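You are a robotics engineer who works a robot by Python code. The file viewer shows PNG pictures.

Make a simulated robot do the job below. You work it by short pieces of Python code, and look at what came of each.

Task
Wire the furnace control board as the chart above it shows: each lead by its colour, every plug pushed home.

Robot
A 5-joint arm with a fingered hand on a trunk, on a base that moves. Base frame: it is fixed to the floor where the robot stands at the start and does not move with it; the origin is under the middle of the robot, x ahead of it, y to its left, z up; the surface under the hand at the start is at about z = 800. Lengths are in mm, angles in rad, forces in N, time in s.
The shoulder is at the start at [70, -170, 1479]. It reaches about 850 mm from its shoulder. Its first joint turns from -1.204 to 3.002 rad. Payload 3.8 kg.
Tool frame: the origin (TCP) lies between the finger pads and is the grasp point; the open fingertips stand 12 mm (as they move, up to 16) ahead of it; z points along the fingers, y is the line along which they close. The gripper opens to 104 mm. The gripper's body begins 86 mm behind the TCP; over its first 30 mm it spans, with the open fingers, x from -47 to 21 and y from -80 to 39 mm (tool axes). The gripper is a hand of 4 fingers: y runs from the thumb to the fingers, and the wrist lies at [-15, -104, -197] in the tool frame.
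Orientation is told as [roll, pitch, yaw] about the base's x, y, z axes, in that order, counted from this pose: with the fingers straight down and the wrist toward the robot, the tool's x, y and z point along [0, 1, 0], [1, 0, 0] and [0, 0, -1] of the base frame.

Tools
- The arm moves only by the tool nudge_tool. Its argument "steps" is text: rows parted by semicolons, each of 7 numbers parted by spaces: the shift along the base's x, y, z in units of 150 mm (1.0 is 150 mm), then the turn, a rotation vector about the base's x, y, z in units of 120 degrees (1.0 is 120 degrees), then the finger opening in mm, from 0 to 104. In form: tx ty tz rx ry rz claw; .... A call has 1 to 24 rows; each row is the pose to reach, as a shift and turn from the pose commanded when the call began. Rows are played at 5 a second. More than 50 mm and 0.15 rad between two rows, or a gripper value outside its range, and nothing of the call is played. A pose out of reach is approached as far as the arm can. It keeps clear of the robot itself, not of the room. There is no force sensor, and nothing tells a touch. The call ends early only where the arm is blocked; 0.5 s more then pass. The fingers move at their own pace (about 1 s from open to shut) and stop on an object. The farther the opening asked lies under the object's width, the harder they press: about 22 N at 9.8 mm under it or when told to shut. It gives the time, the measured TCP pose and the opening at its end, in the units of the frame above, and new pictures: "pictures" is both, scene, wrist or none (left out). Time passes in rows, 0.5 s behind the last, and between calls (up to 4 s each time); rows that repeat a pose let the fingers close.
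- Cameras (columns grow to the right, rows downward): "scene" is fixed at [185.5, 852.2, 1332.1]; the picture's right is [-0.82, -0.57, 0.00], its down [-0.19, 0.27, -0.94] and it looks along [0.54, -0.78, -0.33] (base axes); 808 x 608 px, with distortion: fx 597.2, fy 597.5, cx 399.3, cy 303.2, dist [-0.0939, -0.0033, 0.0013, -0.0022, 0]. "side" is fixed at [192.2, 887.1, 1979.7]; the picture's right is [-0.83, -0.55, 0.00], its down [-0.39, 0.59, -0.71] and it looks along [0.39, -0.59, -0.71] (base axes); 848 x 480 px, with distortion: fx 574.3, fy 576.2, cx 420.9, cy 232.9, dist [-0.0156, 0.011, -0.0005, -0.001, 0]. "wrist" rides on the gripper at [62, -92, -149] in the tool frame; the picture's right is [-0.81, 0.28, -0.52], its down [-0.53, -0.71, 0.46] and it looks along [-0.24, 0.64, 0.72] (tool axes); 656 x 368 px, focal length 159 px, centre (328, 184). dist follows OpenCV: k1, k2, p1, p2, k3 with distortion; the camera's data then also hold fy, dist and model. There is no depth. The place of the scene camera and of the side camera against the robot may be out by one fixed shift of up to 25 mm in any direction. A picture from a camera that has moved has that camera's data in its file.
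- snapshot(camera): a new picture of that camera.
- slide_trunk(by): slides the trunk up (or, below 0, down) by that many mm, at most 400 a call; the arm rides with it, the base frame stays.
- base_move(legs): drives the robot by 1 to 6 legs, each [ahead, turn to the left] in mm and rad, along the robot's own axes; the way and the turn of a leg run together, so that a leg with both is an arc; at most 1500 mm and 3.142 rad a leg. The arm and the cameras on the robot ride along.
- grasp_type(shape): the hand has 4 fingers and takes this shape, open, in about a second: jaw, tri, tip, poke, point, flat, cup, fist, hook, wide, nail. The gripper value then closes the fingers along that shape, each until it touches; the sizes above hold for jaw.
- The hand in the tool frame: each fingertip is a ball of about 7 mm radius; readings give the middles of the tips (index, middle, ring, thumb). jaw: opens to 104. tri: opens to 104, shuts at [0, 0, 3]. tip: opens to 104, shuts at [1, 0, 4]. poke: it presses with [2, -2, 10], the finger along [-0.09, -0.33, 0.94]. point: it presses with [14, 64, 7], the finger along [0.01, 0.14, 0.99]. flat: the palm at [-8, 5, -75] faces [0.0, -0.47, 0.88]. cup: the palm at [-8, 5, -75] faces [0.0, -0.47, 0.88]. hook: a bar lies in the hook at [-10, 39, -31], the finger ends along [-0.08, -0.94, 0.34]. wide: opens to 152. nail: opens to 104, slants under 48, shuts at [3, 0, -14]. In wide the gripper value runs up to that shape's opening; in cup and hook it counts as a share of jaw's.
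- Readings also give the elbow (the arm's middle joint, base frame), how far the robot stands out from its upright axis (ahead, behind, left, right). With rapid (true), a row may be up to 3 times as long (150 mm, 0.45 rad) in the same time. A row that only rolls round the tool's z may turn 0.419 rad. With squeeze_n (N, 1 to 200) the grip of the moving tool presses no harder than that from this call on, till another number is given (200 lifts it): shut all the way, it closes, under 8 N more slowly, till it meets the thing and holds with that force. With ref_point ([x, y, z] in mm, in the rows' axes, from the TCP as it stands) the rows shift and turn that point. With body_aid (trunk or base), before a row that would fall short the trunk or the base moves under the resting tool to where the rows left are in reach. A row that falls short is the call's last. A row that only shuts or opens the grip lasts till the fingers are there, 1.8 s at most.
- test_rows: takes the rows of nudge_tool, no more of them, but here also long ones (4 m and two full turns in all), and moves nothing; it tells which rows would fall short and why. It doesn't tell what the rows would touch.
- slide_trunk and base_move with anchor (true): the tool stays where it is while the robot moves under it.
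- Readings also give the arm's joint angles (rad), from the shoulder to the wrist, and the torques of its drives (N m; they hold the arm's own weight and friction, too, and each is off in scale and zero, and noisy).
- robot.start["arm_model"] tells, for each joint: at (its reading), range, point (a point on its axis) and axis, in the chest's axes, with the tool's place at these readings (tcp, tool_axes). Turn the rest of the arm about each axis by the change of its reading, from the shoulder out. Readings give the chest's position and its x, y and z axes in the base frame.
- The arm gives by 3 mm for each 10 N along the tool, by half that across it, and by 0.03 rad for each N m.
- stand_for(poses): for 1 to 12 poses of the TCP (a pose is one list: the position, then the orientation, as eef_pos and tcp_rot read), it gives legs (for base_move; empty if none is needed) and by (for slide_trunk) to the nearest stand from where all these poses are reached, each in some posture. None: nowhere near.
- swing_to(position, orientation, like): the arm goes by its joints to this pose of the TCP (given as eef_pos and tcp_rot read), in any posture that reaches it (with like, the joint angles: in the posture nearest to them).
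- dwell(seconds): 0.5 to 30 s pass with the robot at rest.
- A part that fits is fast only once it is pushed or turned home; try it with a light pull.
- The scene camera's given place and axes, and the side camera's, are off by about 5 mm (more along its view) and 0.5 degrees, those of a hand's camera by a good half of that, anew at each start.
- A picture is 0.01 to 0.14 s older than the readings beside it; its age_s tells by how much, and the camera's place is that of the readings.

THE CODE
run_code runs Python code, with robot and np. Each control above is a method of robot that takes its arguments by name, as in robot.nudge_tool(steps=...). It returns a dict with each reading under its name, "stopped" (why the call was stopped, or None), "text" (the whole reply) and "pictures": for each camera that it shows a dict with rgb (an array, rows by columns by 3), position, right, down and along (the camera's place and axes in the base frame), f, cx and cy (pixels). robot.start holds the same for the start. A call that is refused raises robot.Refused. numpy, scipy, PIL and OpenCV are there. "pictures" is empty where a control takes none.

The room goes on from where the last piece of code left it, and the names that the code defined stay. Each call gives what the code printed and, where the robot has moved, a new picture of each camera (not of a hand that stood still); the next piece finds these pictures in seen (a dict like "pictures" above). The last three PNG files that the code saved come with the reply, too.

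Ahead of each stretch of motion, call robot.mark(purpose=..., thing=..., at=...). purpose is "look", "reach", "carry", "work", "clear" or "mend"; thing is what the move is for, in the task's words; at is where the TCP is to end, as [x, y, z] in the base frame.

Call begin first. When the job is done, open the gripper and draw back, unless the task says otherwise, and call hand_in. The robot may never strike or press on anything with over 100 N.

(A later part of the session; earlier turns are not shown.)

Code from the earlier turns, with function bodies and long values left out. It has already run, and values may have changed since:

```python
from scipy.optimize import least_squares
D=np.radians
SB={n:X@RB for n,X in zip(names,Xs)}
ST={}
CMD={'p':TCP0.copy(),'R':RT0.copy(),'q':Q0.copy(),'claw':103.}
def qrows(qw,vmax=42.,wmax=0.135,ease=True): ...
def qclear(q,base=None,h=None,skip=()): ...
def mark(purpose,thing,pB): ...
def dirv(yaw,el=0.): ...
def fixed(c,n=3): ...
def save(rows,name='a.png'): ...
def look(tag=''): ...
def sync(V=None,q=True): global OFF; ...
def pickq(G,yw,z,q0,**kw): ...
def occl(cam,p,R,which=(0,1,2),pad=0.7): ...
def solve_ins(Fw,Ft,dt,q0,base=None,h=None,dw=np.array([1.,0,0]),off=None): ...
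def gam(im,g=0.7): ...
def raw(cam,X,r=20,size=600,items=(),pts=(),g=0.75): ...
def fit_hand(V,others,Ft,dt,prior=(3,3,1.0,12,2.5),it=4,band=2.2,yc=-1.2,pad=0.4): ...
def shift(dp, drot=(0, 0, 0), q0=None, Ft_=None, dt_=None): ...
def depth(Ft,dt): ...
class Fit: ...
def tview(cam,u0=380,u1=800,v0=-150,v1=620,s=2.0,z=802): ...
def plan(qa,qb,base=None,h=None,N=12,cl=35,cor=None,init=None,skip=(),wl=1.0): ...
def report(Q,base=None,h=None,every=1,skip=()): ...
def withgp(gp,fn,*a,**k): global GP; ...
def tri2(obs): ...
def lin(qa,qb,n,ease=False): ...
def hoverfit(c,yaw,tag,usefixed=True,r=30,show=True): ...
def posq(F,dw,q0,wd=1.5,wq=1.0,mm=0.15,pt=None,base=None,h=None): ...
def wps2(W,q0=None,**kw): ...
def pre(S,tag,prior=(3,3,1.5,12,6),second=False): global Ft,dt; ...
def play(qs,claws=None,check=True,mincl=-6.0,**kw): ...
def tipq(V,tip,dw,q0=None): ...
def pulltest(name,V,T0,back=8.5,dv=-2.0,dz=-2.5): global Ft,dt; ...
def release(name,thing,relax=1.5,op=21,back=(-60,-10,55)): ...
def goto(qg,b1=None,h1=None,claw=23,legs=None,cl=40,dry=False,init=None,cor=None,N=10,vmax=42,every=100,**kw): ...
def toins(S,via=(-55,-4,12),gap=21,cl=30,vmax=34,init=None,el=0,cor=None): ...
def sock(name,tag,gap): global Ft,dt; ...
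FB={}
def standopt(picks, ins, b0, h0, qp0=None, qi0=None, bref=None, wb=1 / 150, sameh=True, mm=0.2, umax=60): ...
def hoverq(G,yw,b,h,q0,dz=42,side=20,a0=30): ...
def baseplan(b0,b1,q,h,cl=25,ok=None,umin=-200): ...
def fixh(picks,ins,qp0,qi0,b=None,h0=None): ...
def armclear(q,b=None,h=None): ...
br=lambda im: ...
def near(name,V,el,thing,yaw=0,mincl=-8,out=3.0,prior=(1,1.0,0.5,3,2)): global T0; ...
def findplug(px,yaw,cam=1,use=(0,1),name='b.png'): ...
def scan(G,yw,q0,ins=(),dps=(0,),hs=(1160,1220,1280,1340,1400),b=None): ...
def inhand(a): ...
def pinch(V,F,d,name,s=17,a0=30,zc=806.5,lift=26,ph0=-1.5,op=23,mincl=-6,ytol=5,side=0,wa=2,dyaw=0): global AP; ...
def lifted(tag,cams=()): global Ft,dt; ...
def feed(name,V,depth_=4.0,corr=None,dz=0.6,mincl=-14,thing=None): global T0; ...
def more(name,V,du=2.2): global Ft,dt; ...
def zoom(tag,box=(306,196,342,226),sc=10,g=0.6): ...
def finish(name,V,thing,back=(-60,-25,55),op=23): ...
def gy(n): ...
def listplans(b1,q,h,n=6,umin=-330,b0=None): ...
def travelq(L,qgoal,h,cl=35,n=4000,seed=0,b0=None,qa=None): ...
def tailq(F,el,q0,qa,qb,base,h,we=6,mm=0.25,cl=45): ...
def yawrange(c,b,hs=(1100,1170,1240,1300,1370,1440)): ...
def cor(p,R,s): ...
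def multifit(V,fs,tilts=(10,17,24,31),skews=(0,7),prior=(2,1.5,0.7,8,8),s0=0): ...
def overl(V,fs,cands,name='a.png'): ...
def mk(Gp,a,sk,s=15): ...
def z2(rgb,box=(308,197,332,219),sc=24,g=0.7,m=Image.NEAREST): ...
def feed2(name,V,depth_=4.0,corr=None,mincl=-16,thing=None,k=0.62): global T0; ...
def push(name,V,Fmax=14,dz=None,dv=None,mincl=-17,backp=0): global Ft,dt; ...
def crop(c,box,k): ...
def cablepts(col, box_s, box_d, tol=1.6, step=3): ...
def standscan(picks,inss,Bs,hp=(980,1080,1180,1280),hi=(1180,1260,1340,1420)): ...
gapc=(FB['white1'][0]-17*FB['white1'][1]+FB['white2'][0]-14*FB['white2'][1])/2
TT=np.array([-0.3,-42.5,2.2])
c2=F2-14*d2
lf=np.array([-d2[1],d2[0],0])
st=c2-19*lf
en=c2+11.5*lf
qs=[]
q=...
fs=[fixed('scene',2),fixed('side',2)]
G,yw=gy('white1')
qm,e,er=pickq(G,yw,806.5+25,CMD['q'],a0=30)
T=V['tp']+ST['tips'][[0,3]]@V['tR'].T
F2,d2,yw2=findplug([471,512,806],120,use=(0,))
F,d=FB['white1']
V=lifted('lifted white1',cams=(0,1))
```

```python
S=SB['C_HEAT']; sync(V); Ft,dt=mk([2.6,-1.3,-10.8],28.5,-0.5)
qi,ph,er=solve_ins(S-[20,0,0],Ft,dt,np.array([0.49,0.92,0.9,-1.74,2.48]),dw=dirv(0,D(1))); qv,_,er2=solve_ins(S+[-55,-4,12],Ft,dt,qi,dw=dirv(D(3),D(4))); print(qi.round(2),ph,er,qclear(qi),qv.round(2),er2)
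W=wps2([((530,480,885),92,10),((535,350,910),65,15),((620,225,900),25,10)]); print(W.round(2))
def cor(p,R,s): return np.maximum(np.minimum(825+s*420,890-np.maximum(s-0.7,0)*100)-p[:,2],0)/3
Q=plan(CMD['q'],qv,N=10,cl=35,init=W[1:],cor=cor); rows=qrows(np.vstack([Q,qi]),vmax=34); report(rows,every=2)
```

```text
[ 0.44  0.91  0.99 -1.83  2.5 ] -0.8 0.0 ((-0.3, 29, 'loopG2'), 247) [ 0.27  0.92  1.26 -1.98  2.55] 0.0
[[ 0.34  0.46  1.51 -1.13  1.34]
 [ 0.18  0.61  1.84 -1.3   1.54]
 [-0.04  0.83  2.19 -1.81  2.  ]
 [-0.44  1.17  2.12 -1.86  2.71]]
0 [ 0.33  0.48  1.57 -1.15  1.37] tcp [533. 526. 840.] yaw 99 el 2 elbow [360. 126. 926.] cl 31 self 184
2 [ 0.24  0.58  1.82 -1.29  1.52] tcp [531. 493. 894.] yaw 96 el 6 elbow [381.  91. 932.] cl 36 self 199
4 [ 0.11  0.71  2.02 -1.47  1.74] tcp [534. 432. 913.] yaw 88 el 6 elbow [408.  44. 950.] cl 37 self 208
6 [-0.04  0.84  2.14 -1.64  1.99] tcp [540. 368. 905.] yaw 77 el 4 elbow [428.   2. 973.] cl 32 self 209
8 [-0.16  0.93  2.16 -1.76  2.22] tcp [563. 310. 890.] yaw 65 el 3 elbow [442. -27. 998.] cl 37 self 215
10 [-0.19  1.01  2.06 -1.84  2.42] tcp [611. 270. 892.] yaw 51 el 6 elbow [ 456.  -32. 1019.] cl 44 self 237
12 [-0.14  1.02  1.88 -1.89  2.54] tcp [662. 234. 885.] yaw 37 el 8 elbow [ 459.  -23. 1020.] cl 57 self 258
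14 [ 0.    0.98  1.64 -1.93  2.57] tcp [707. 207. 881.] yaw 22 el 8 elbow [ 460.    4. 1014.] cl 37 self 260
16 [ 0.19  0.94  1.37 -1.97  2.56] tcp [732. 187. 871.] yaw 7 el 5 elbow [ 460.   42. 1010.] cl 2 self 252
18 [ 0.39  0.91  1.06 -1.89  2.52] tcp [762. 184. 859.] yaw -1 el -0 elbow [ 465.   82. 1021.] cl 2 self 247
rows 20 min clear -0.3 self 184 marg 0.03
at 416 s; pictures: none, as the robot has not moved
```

```python
qv,_,er2=solve_ins(S+[-48,-2,14],Ft,dt,qi,dw=dirv(D(6),D(8))); print(qv.round(2),er2)
Q=plan(CMD['q'],qv,N=10,cl=35,init=W[1:],cor=cor); rows=qrows(np.vstack([Q,qi]),vmax=34); report(rows,every=100)
mark('carry','white lead: first plug to C_HEAT',S-[33,0,9]); play(rows,0,squeeze_n=12)
V=pre(S,'pre C_HEAT',prior=(2,2,1,8,4),second=True)
```

```text
[ 0.21  0.94  1.31 -1.92  2.6 ] 0.0
0 [ 0.33  0.48  1.57 -1.15  1.37] tcp [533. 526. 840.] yaw 99 el 2 elbow [360. 126. 926.] cl 31 self 184
rows 20 min clear -0.9 self 184 marg 0.09
t 420.5 stop None | tcp [772.5 186.8 852.8] meas-cmd [-0.6 -0.1 -2.5] [0.    0.003 0.002] open 6.1 | base [-2.7 15.8 76. ] h 1201.7 | q [ 0.436  0.906  0.988 -1.829  2.499] dq [-0.001 -0.003 -0.002  0.003 -0.001]
view 3 holes rms 0.06 dx [ 0.248  0.263 -0.06  -0.001 -0.     0.001] tcp [772.  186.7 851.8] vs reading [-0.5 -0.  -1. ]
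in hand: moved [ 0.6  1.4 -0.4  4.4  5.4] sd [0.4 0.9 0.6 2.5 1.7] | s=-15 pt [ 2.5 -1.7 -9.3] tilt 32.9 skew 4.9
pinch at s=-16.9, plug axis 4.4 mm beyond the tips
pin tip - hole [-8.34 -1.33 -3.76] dir [ 0.994 -0.092 -0.058] tips [[4.2, 9.4, -12.8], [2.5, -12.8, -15.2]] torque [ 6.81 16.53  3.17 -0.03  0.03]
at 421 s; pictures: scene, wrist, side, a.png
```

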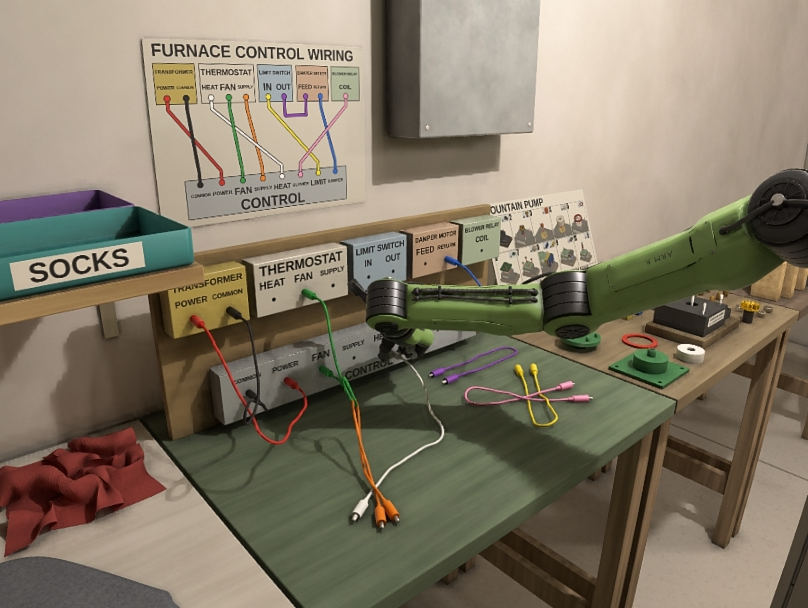

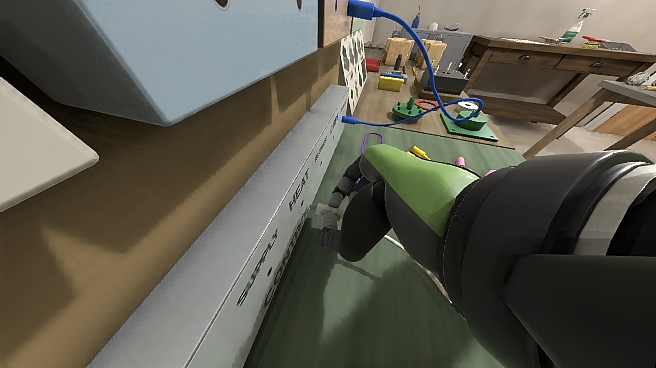

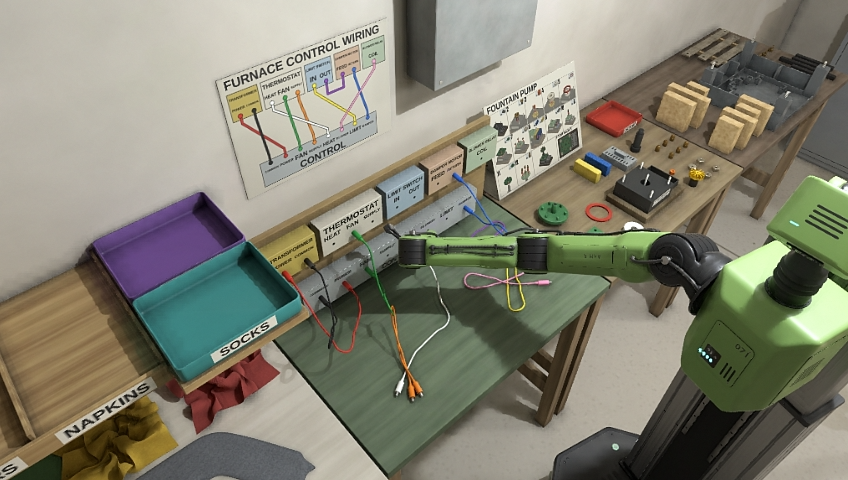

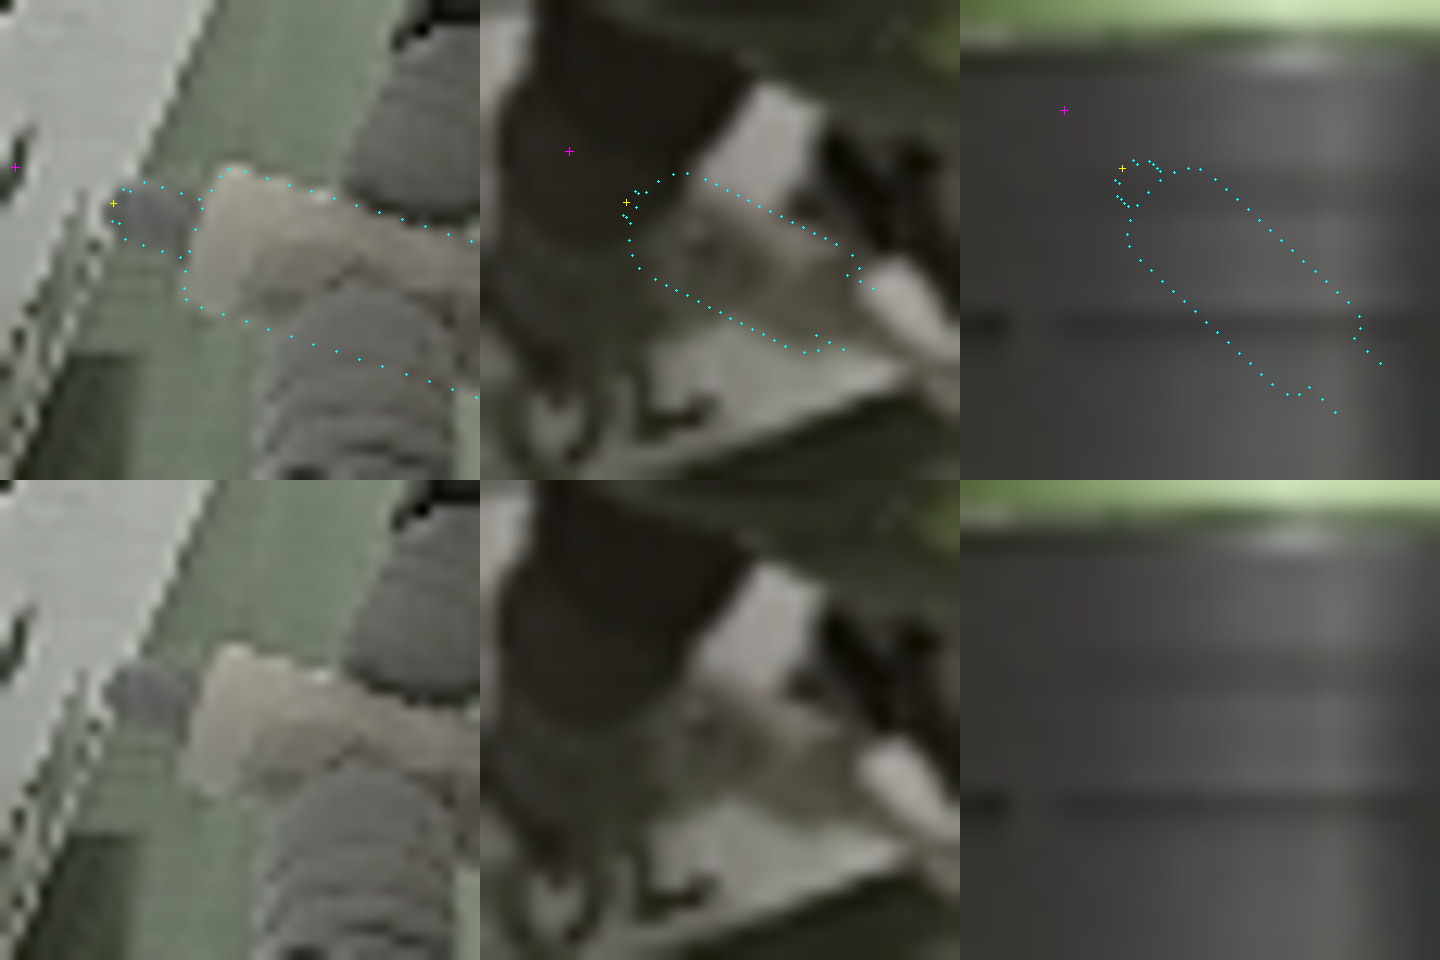

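```python
fs=[fixed('scene',5),fixed('side')]
Ft,dt=fit_hand(V,[],*mk([2.6,-1.3,-10.8],24,-0.5),prior=(2,2,0.4,10,0.5),yc=-1.4); print(depth(Ft,dt))
Fw,dw=V['tp']+V['tR']@Ft,V['tR']@dt; print((Fw+10*dw-S).round(1),dw.round(3))
Fa,da=mk([2.5,-1.7,-9.3],32.9,4.9); Fa,da=V['tp']+V['tR']@Fa,V['tR']@da
save([[raw(V['cam'],Fw-3*dw,r=19,size=480,items=[(Fw,dw)],pts=[S]),raw(fs[0],Fw-16*dw,r=16,size=480,items=[(Fw,dw)],pts=[S],g=0.55),raw(fs[0],Fw-16*dw,r=16,size=480,items=[(Fa,da)],pts=[S],g=0.55)]])
```

```text
in hand: moved [ 0.4  1.9 -0.   6.3  3.6] sd [0.2 0.8 0.4 3.  1.9] | s=-15 pt [ 2.2 -1.3 -8.8] tilt 30.3 skew 3.1
pinch at s=-16.6, plug axis 5.0 mm beyond the tips
[-8.3 -0.9 -3.2] [ 0.998 -0.061 -0.013]
at 421 s; pictures: a.png
```

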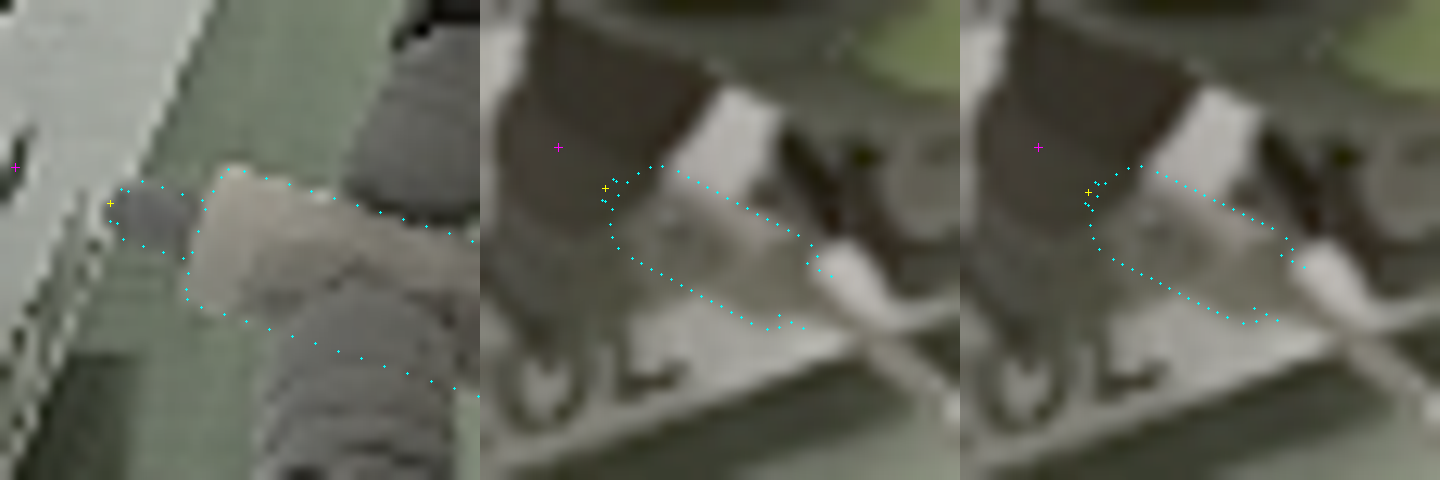

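```python
fs=[fixed('scene',10)]
def fitfix(V,a,yc=-1.3,x0=(2.4,-10.2,0)):
    p,R=V['tp'],V['tR']; x=np.array(x0,float)
    g=lambda x:mk([x[0],yc,x[1]],a,x[2]); W=lambda x:(p+R@g(x)[0],R@g(x)[1])
    for i in range(3):
        f=Fit(V['cam'],*W(x),band=2.2,excl=occl(V['cam'],p,R,pad=0.4)); s=least_squares(lambda x:f.res(*W(x)),x+1e-3,loss='soft_l1',max_nfev=25); x=s.x
    return g(x),W(x),x,s.cost
rows=[[],[]]
for a in (21,26,31):
    (f_,d_),(Fw,dw),x,c=fitfix(V,a); print(a,x.round(1),round(c,1),(Fw+10*dw-S).round(1),dw.round(2))
    X=V['tp']+V['tR']@np.array([2.4,-1.3,-10])
    rows[0].append(raw(fs[0],X,r=14,size=480,items=[(Fw,dw)],g=0.55)); rows[1].append(raw(V['cam'],X+[8,0,0],r=21,size=480,items=[(Fw,dw)]))
save(rows)
```

```text
21 [ 1.4 -9.1 -2.6] 358.6 [-9.4  1.6  0.6] [0.99 0.04 0.15]
26 [ 2.2 -8.4  1.8] 363.3 [-8.1 -0.3 -1.7] [ 1.   -0.04  0.06]
31 [ 2.2 -8.6  4.2] 325.4 [-8.2 -1.4 -3.7] [ 1.   -0.08 -0.03]
at 421 s; pictures: a.png
```

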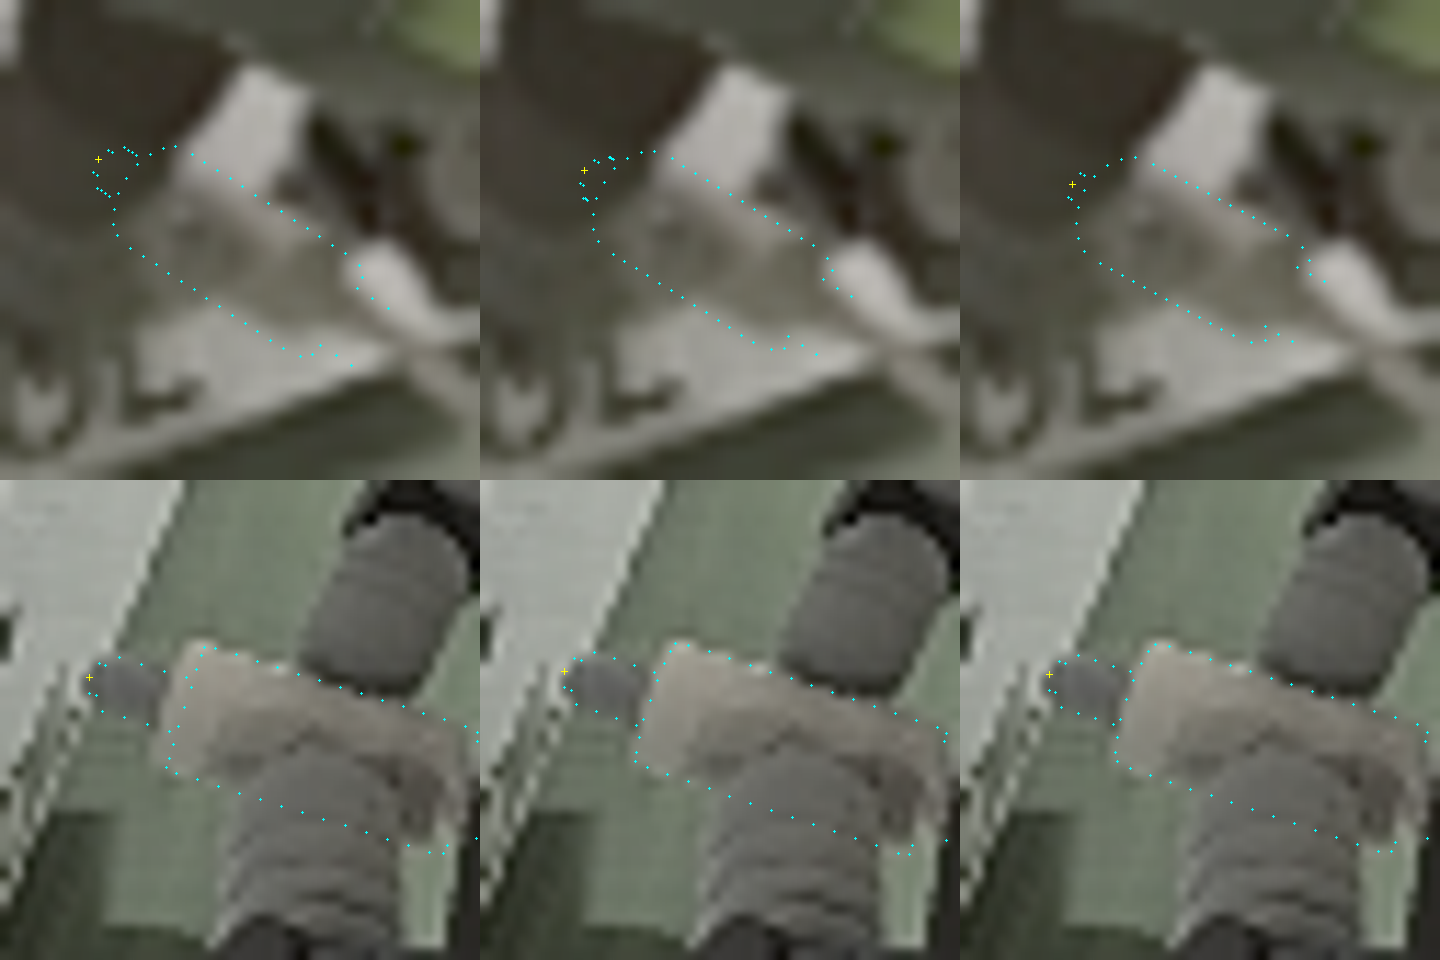

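```python
Ft,dt=mk([2.3,-1.3,-8.9],30,3.2)
V=feed2('C_HEAT',V,corr=[8.3,1.0,3.1],thing='white lead: plug into C_HEAT')
```

```text
t 422.6 stop None | tcp [786.4 187.8 856.8] meas-cmd [ 0.1  0.7 -2.6] [-0.004  0.007  0.002] open 6.2 | base [-3.4 15.6 76. ] h 1201.7 | q [ 0.483  0.916  0.922 -1.78   2.475] dq [ 0.002 -0.002 -0.002 -0.002 -0.007]
view 4 holes rms 0.35 dx [ 0.527 -0.083 -0.899 -0.001 -0.003  0.002] tcp [785.2 187.  857.1] vs reading [-1.2 -0.8  0.3]
gap 5.3 yaw -0.8 pitch -2.7 [-0.1  0.3] sd [0.4 1.8 2.5]
camera to face 35 in tool [ 1.4 -0.8 -7.9] [0.85 0.01 0.53]
force [4.4 0.4 0.5] [[3.4, 8.8, -13.1], [2.5, -12.8, -15.2]]
at 423 s; pictures: scene, wrist, side, a.png
```

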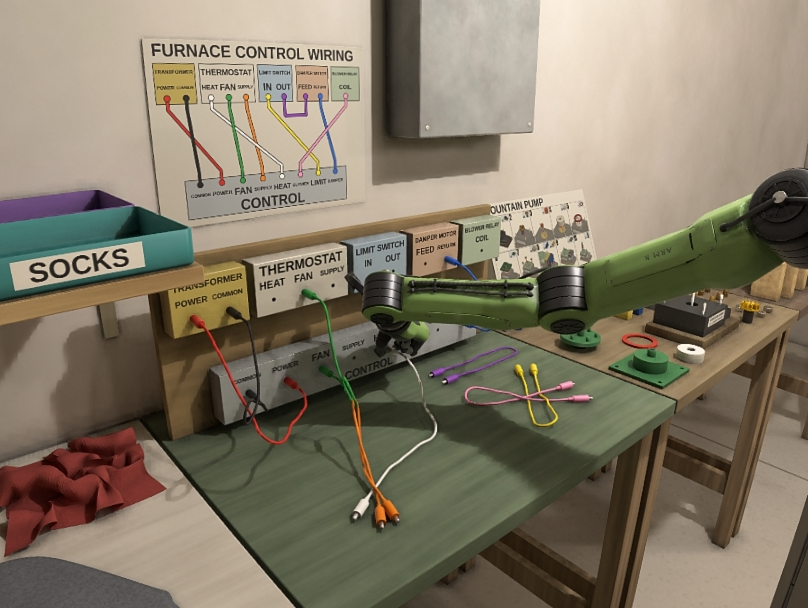

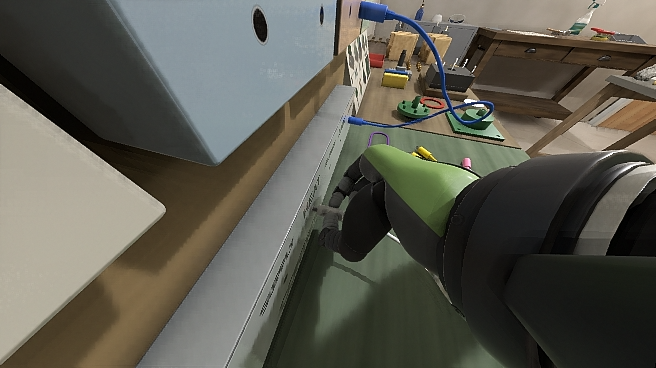

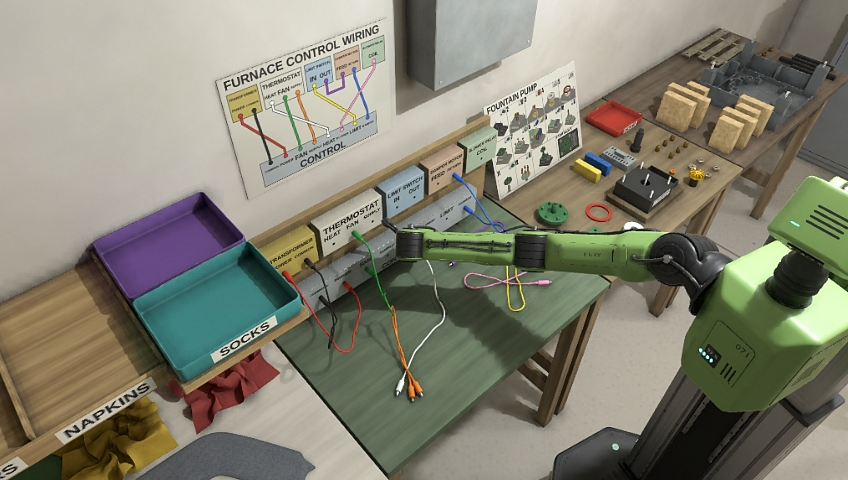

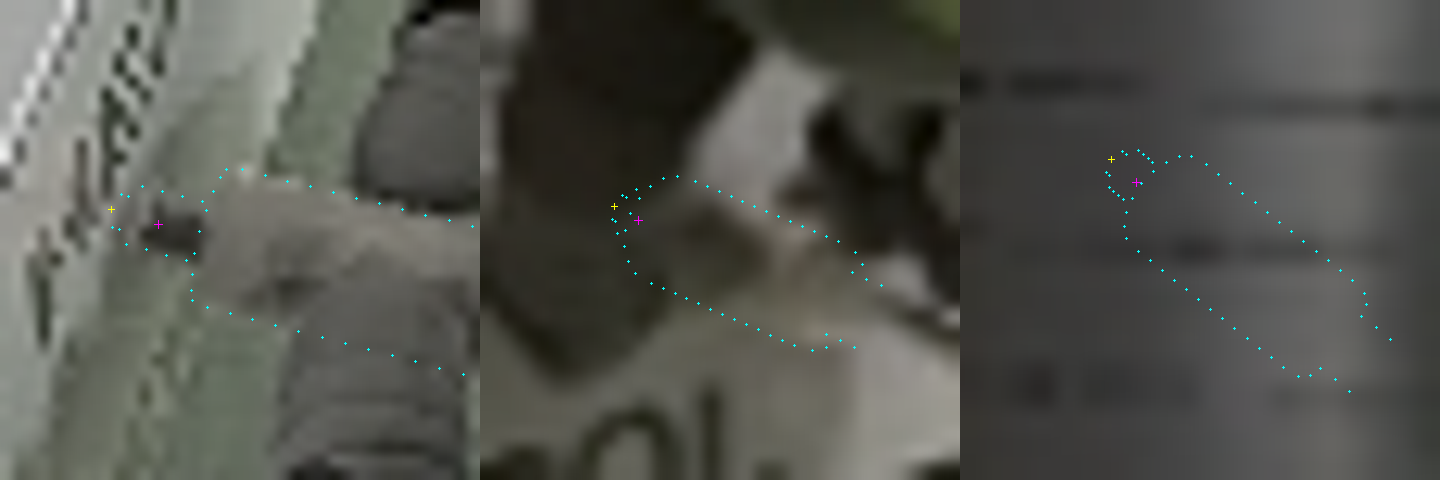

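```python
V=push('C_HEAT',V,Fmax=13,dz=1.1,dv=0.3)
```

```text
push [10.   0.3  1.1]
t 423.7 stop None | tcp [793.2 188.1 858.3] meas-cmd [-1.7  0.7 -1.7] [-0.005  0.003 -0.001] open 5.7 | base [-5.3 15.3 76. ] h 1200.2 | q [ 0.511  0.918  0.878 -1.742  2.473] dq [-0.007 -0.004  0.01  -0.01   0.003]
view 3 holes rms 0.02 dx [-0.653 -0.822  0.7    0.001 -0.     0.   ] tcp [791.9 187.4 858. ] vs reading [-1.2 -0.7 -0.3]
gap 1.4 yaw -4.2 pitch -4.6 [-0.2  0.3] sd [0.5 2.4 3.2]
camera to face 28 in tool [-1.3 -1.3 -8.8] [0.83 0.06 0.56]
force [13.   1.8  0.6] [[4.2, 10.1, -13.3], [1.6, -13.1, -15.2]]
at 424 s; pictures: scene, wrist, side, a.png
```

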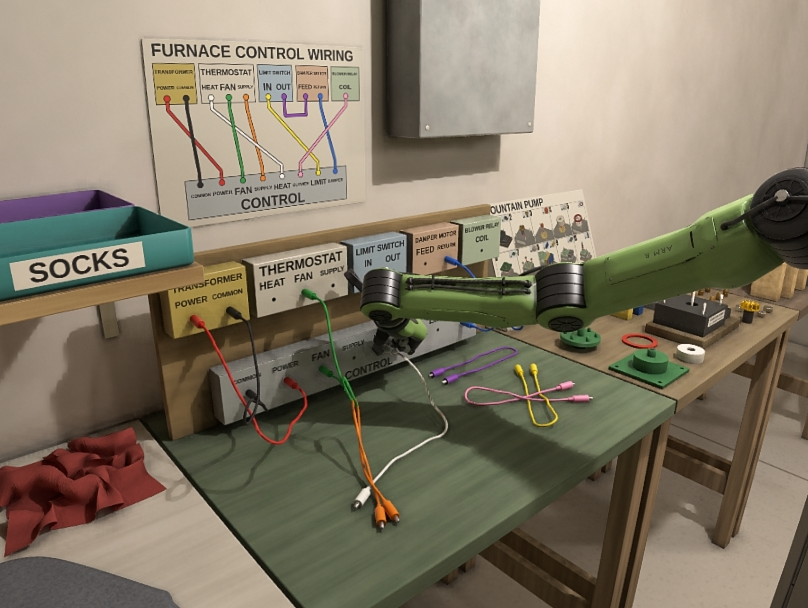

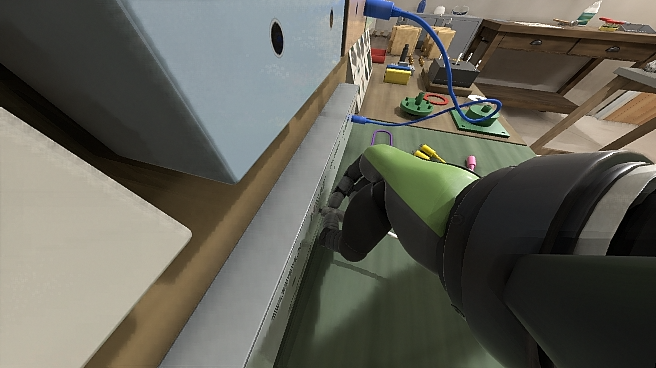

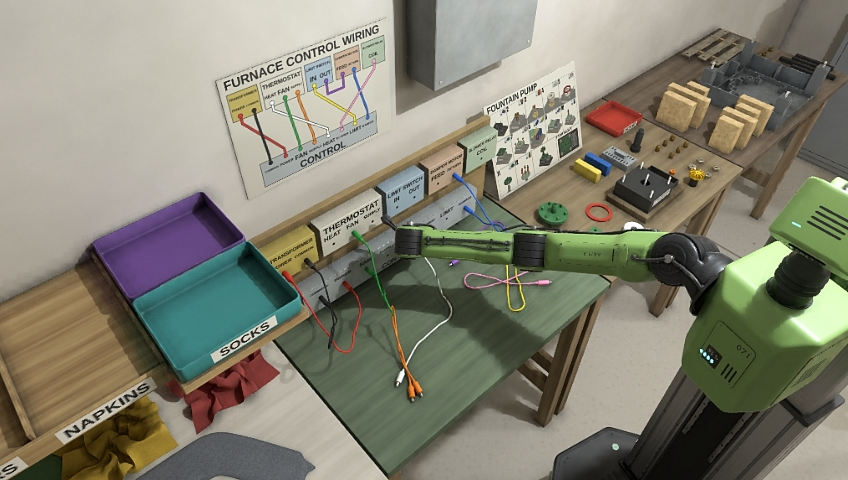

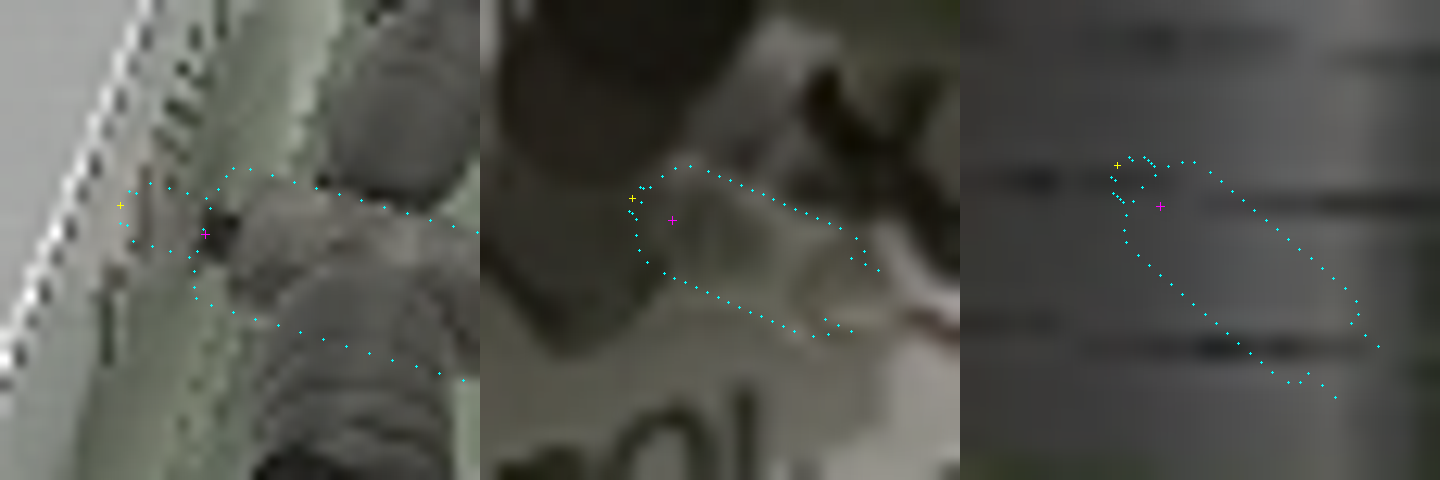

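```python
def gapview(V,S,gaps=(0,3.3),r=12):
    c=V['cam']; return raw(c,S-[4,0,0],r=r,size=480,pts=[S-[g,0,0] for g in gaps],g=0.6)
Ft,dt=V['tR'].T@(S-V['tp']),V['tR'].T@np.array([1.,0,0]); p0=V['tp'][0]; Vb=V
play([shift(np.array([2.2,-0.1,-0.4])),shift(np.array([4.2,-0.2,-0.6]))],mincl=-18,squeeze_n=200); V=sock('C_HEAT','more',1.5); print('hand advanced %.1f'%(V['tp'][0]-p0))
save([[gapview(Vb,S),gapview(V,S)]],'b.png')
```

```text
t 424.4 stop None | tcp [797.  187.9 857.2] meas-cmd [-1.5  1.4 -1.6] [-0.005  0.004 -0.003] open 5.7 | base [-5.7 14.8 76. ] h 1200.1 | q [ 0.527  0.92   0.85  -1.719  2.468] dq [-0.006 -0.003  0.009 -0.009  0.003]
view 1 holes rms 0.00 dx [ 0.237  0.002  0.702 -0.    -0.     0.   ] tcp [796.1 188.1 857.1] vs reading [-1.   0.2 -0.1]
gap 0.6 yaw -5.2 pitch -1.8 [-0.   0.1] sd [0.4 2.5 3.4]
camera to face 23 in tool [ -4.3  -1.1 -10.3] [0.85 0.08 0.51]
force [11.1  0.6 -0.1] [[4.2, 10.1, -13.3], [1.6, -13.1, -15.2]]
hand advanced 4.1
at 424 s; pictures: scene, wrist, side, a.png, b.png
```

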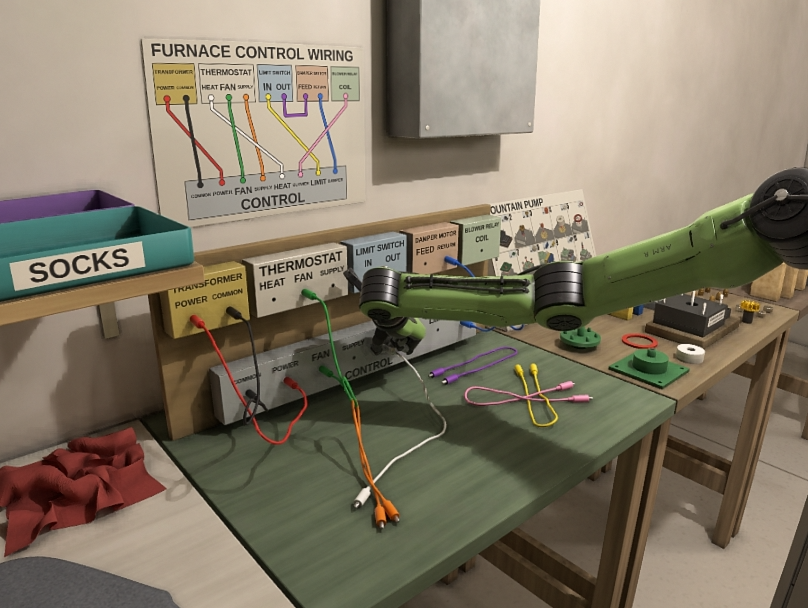

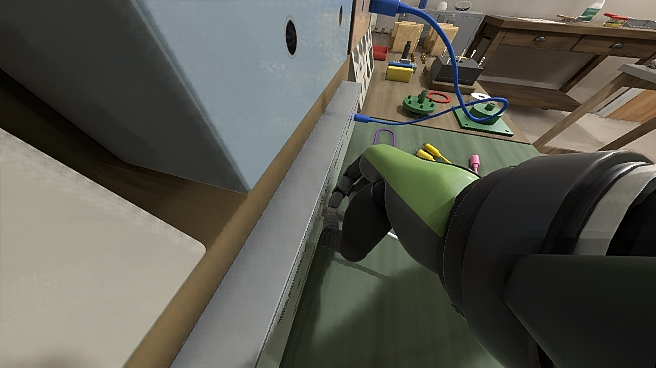

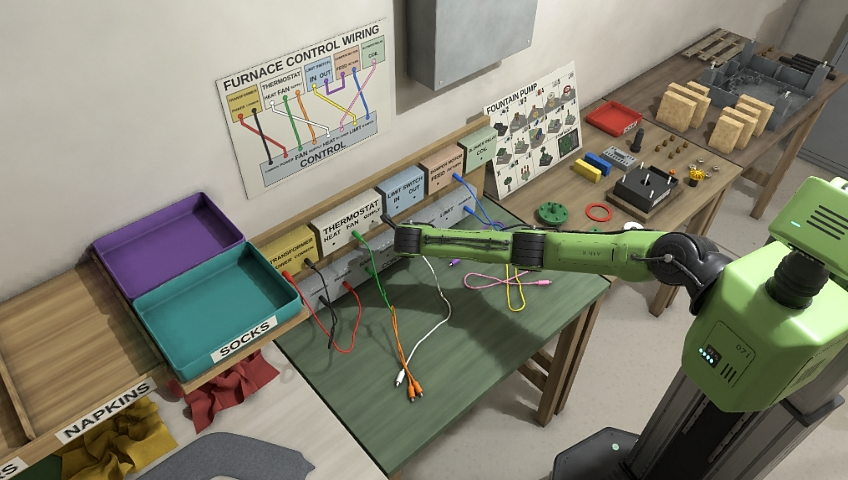

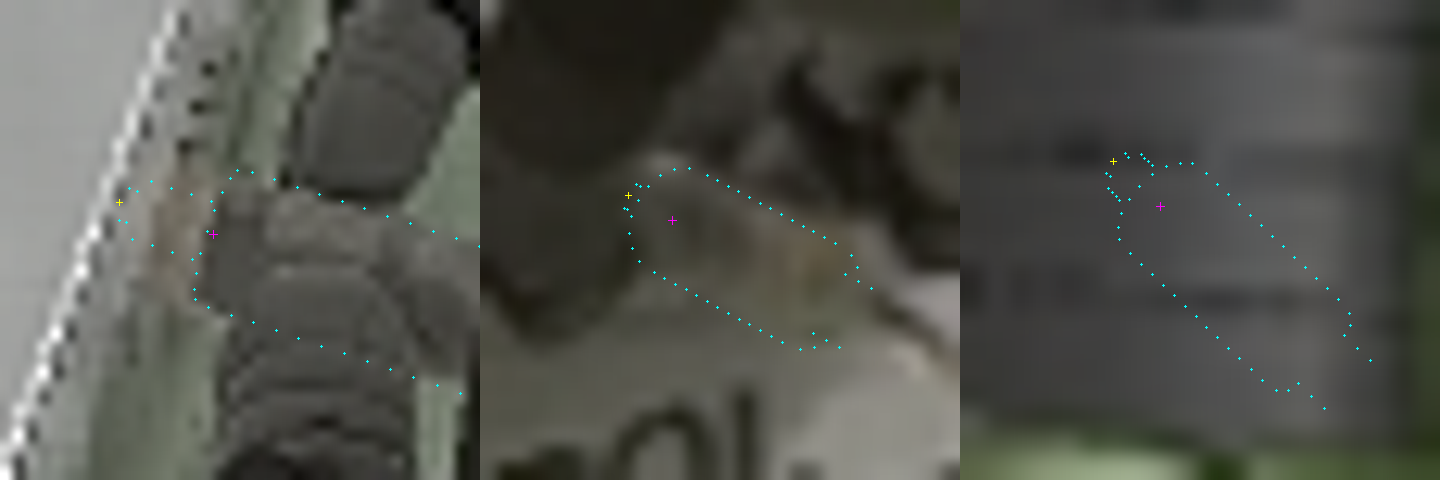

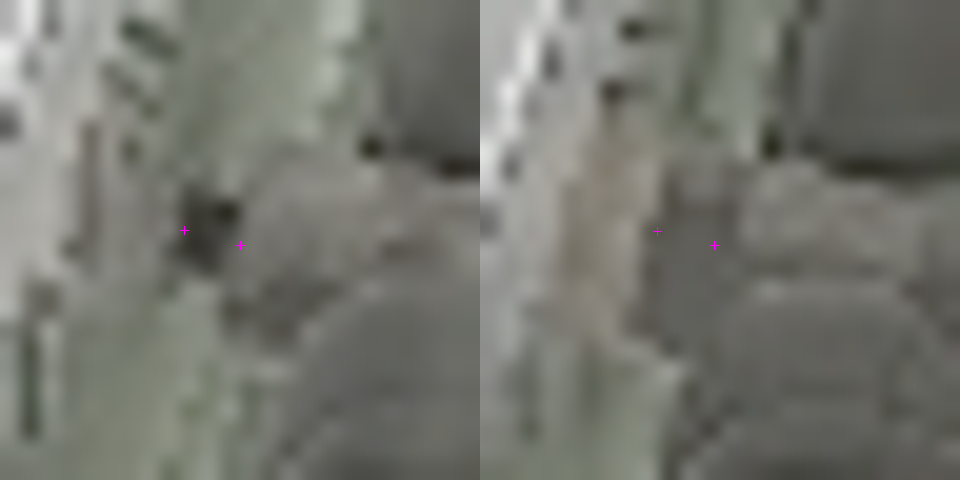

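```python
V['f']=np.array([11.1,2.5,0.]); V=finish('C_HEAT',V,'white lead: plug in C_HEAT',back=(-75,-10,60))
```

```text
t 425.4 stop None | tcp [794.5 186.2 854.6] meas-cmd [ 0.8  1.1 -1.4] [0.001 0.002 0.001] open 5.6 | base [-2.  14.5 76. ] h 1200.6 | q [ 0.504  0.92   0.881 -1.742  2.473] dq [ 0.003  0.001 -0.005  0.004 -0.004]
view 1 holes rms 0.01 dx [ 0.498 -1.157  0.159 -0.001 -0.    -0.   ] tcp [794.1 186.  855. ] vs reading [-0.4 -0.1  0.4]
gap -0.5 yaw 0.4 pitch 2.9 [ 0.2 -0.1] sd [0.5 2.8 3.1]
pull force [-5.5 -1.2  2.1]
t 428.6 stop None | tcp [721.  173.2 913.3] meas-cmd [-1.2  1.7 -0.5] [ 0.001  0.004 -0.001] open 22.9 | base [-2.2 14.5 76. ] h 1200.6 | q [-0.295  1.178  1.777 -1.869  2.852] dq [ 0.002 -0.004  0.001 -0.001 -0.   ]
view 6 holes rms 0.05 dx [-1.433 -0.655 -0.015  0.001  0.001  0.002] tcp [719.8 173.5 912.4] vs reading [-1.2  0.3 -0.9]
gap -0.4 yaw -2.4 pitch -0.6 [ 0.  -0.5] sd [0.6 1.  1.7]
camera to face 201 in tool [ 3.7  0.1 85.6] [0.48 0.41 0.78]
at 429 s; pictures: scene, wrist, side, a.png
```

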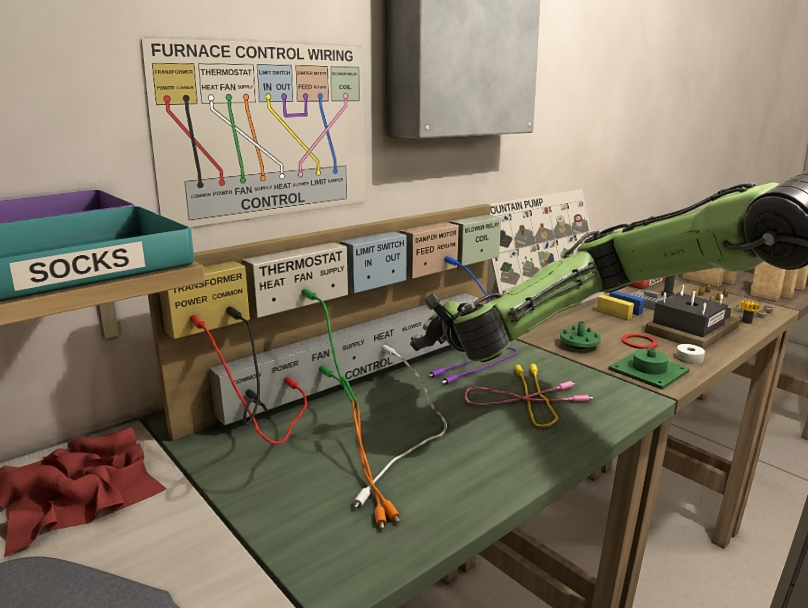

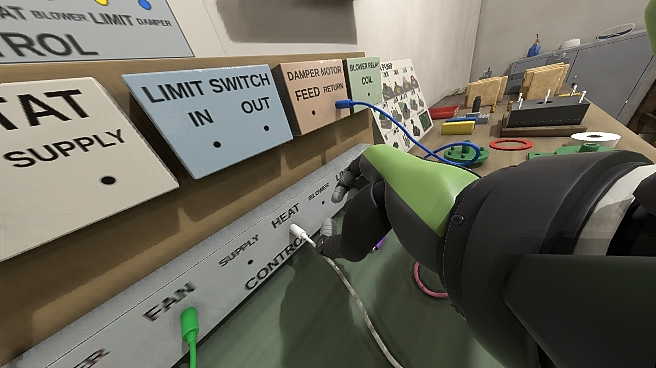

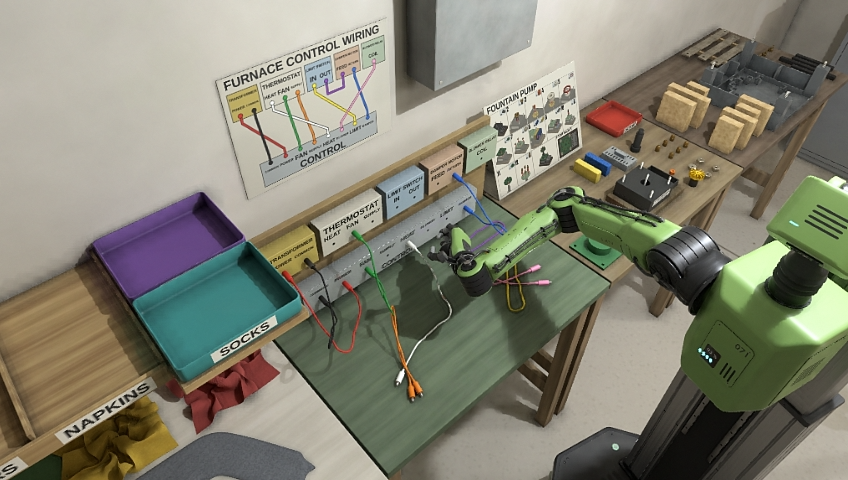

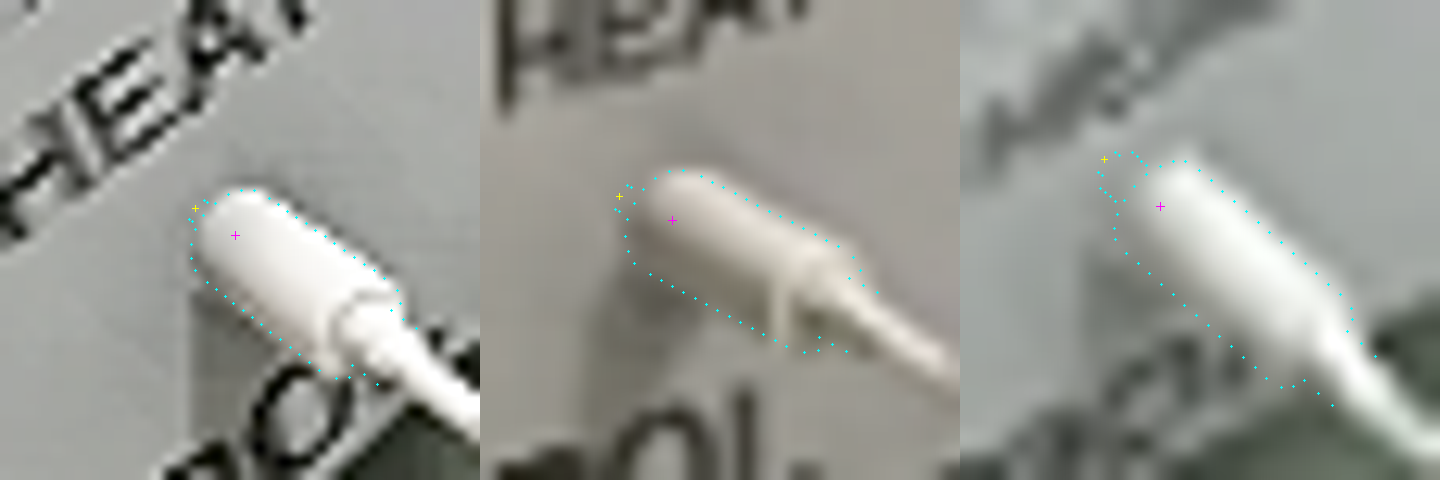

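```python
fs=[fixed('scene',8),fixed('side',8)]
save([[crop(fs[0],(335,440,425,540),8),crop(fs[1],(380,345,440,412),12)[:800]]],'a.png')
save([[gam(tview(c,430,600,370,520,4.0),0.8) for c in fs]],'b.png')
```

```text
at 429 s; pictures: a.png, b.png
```

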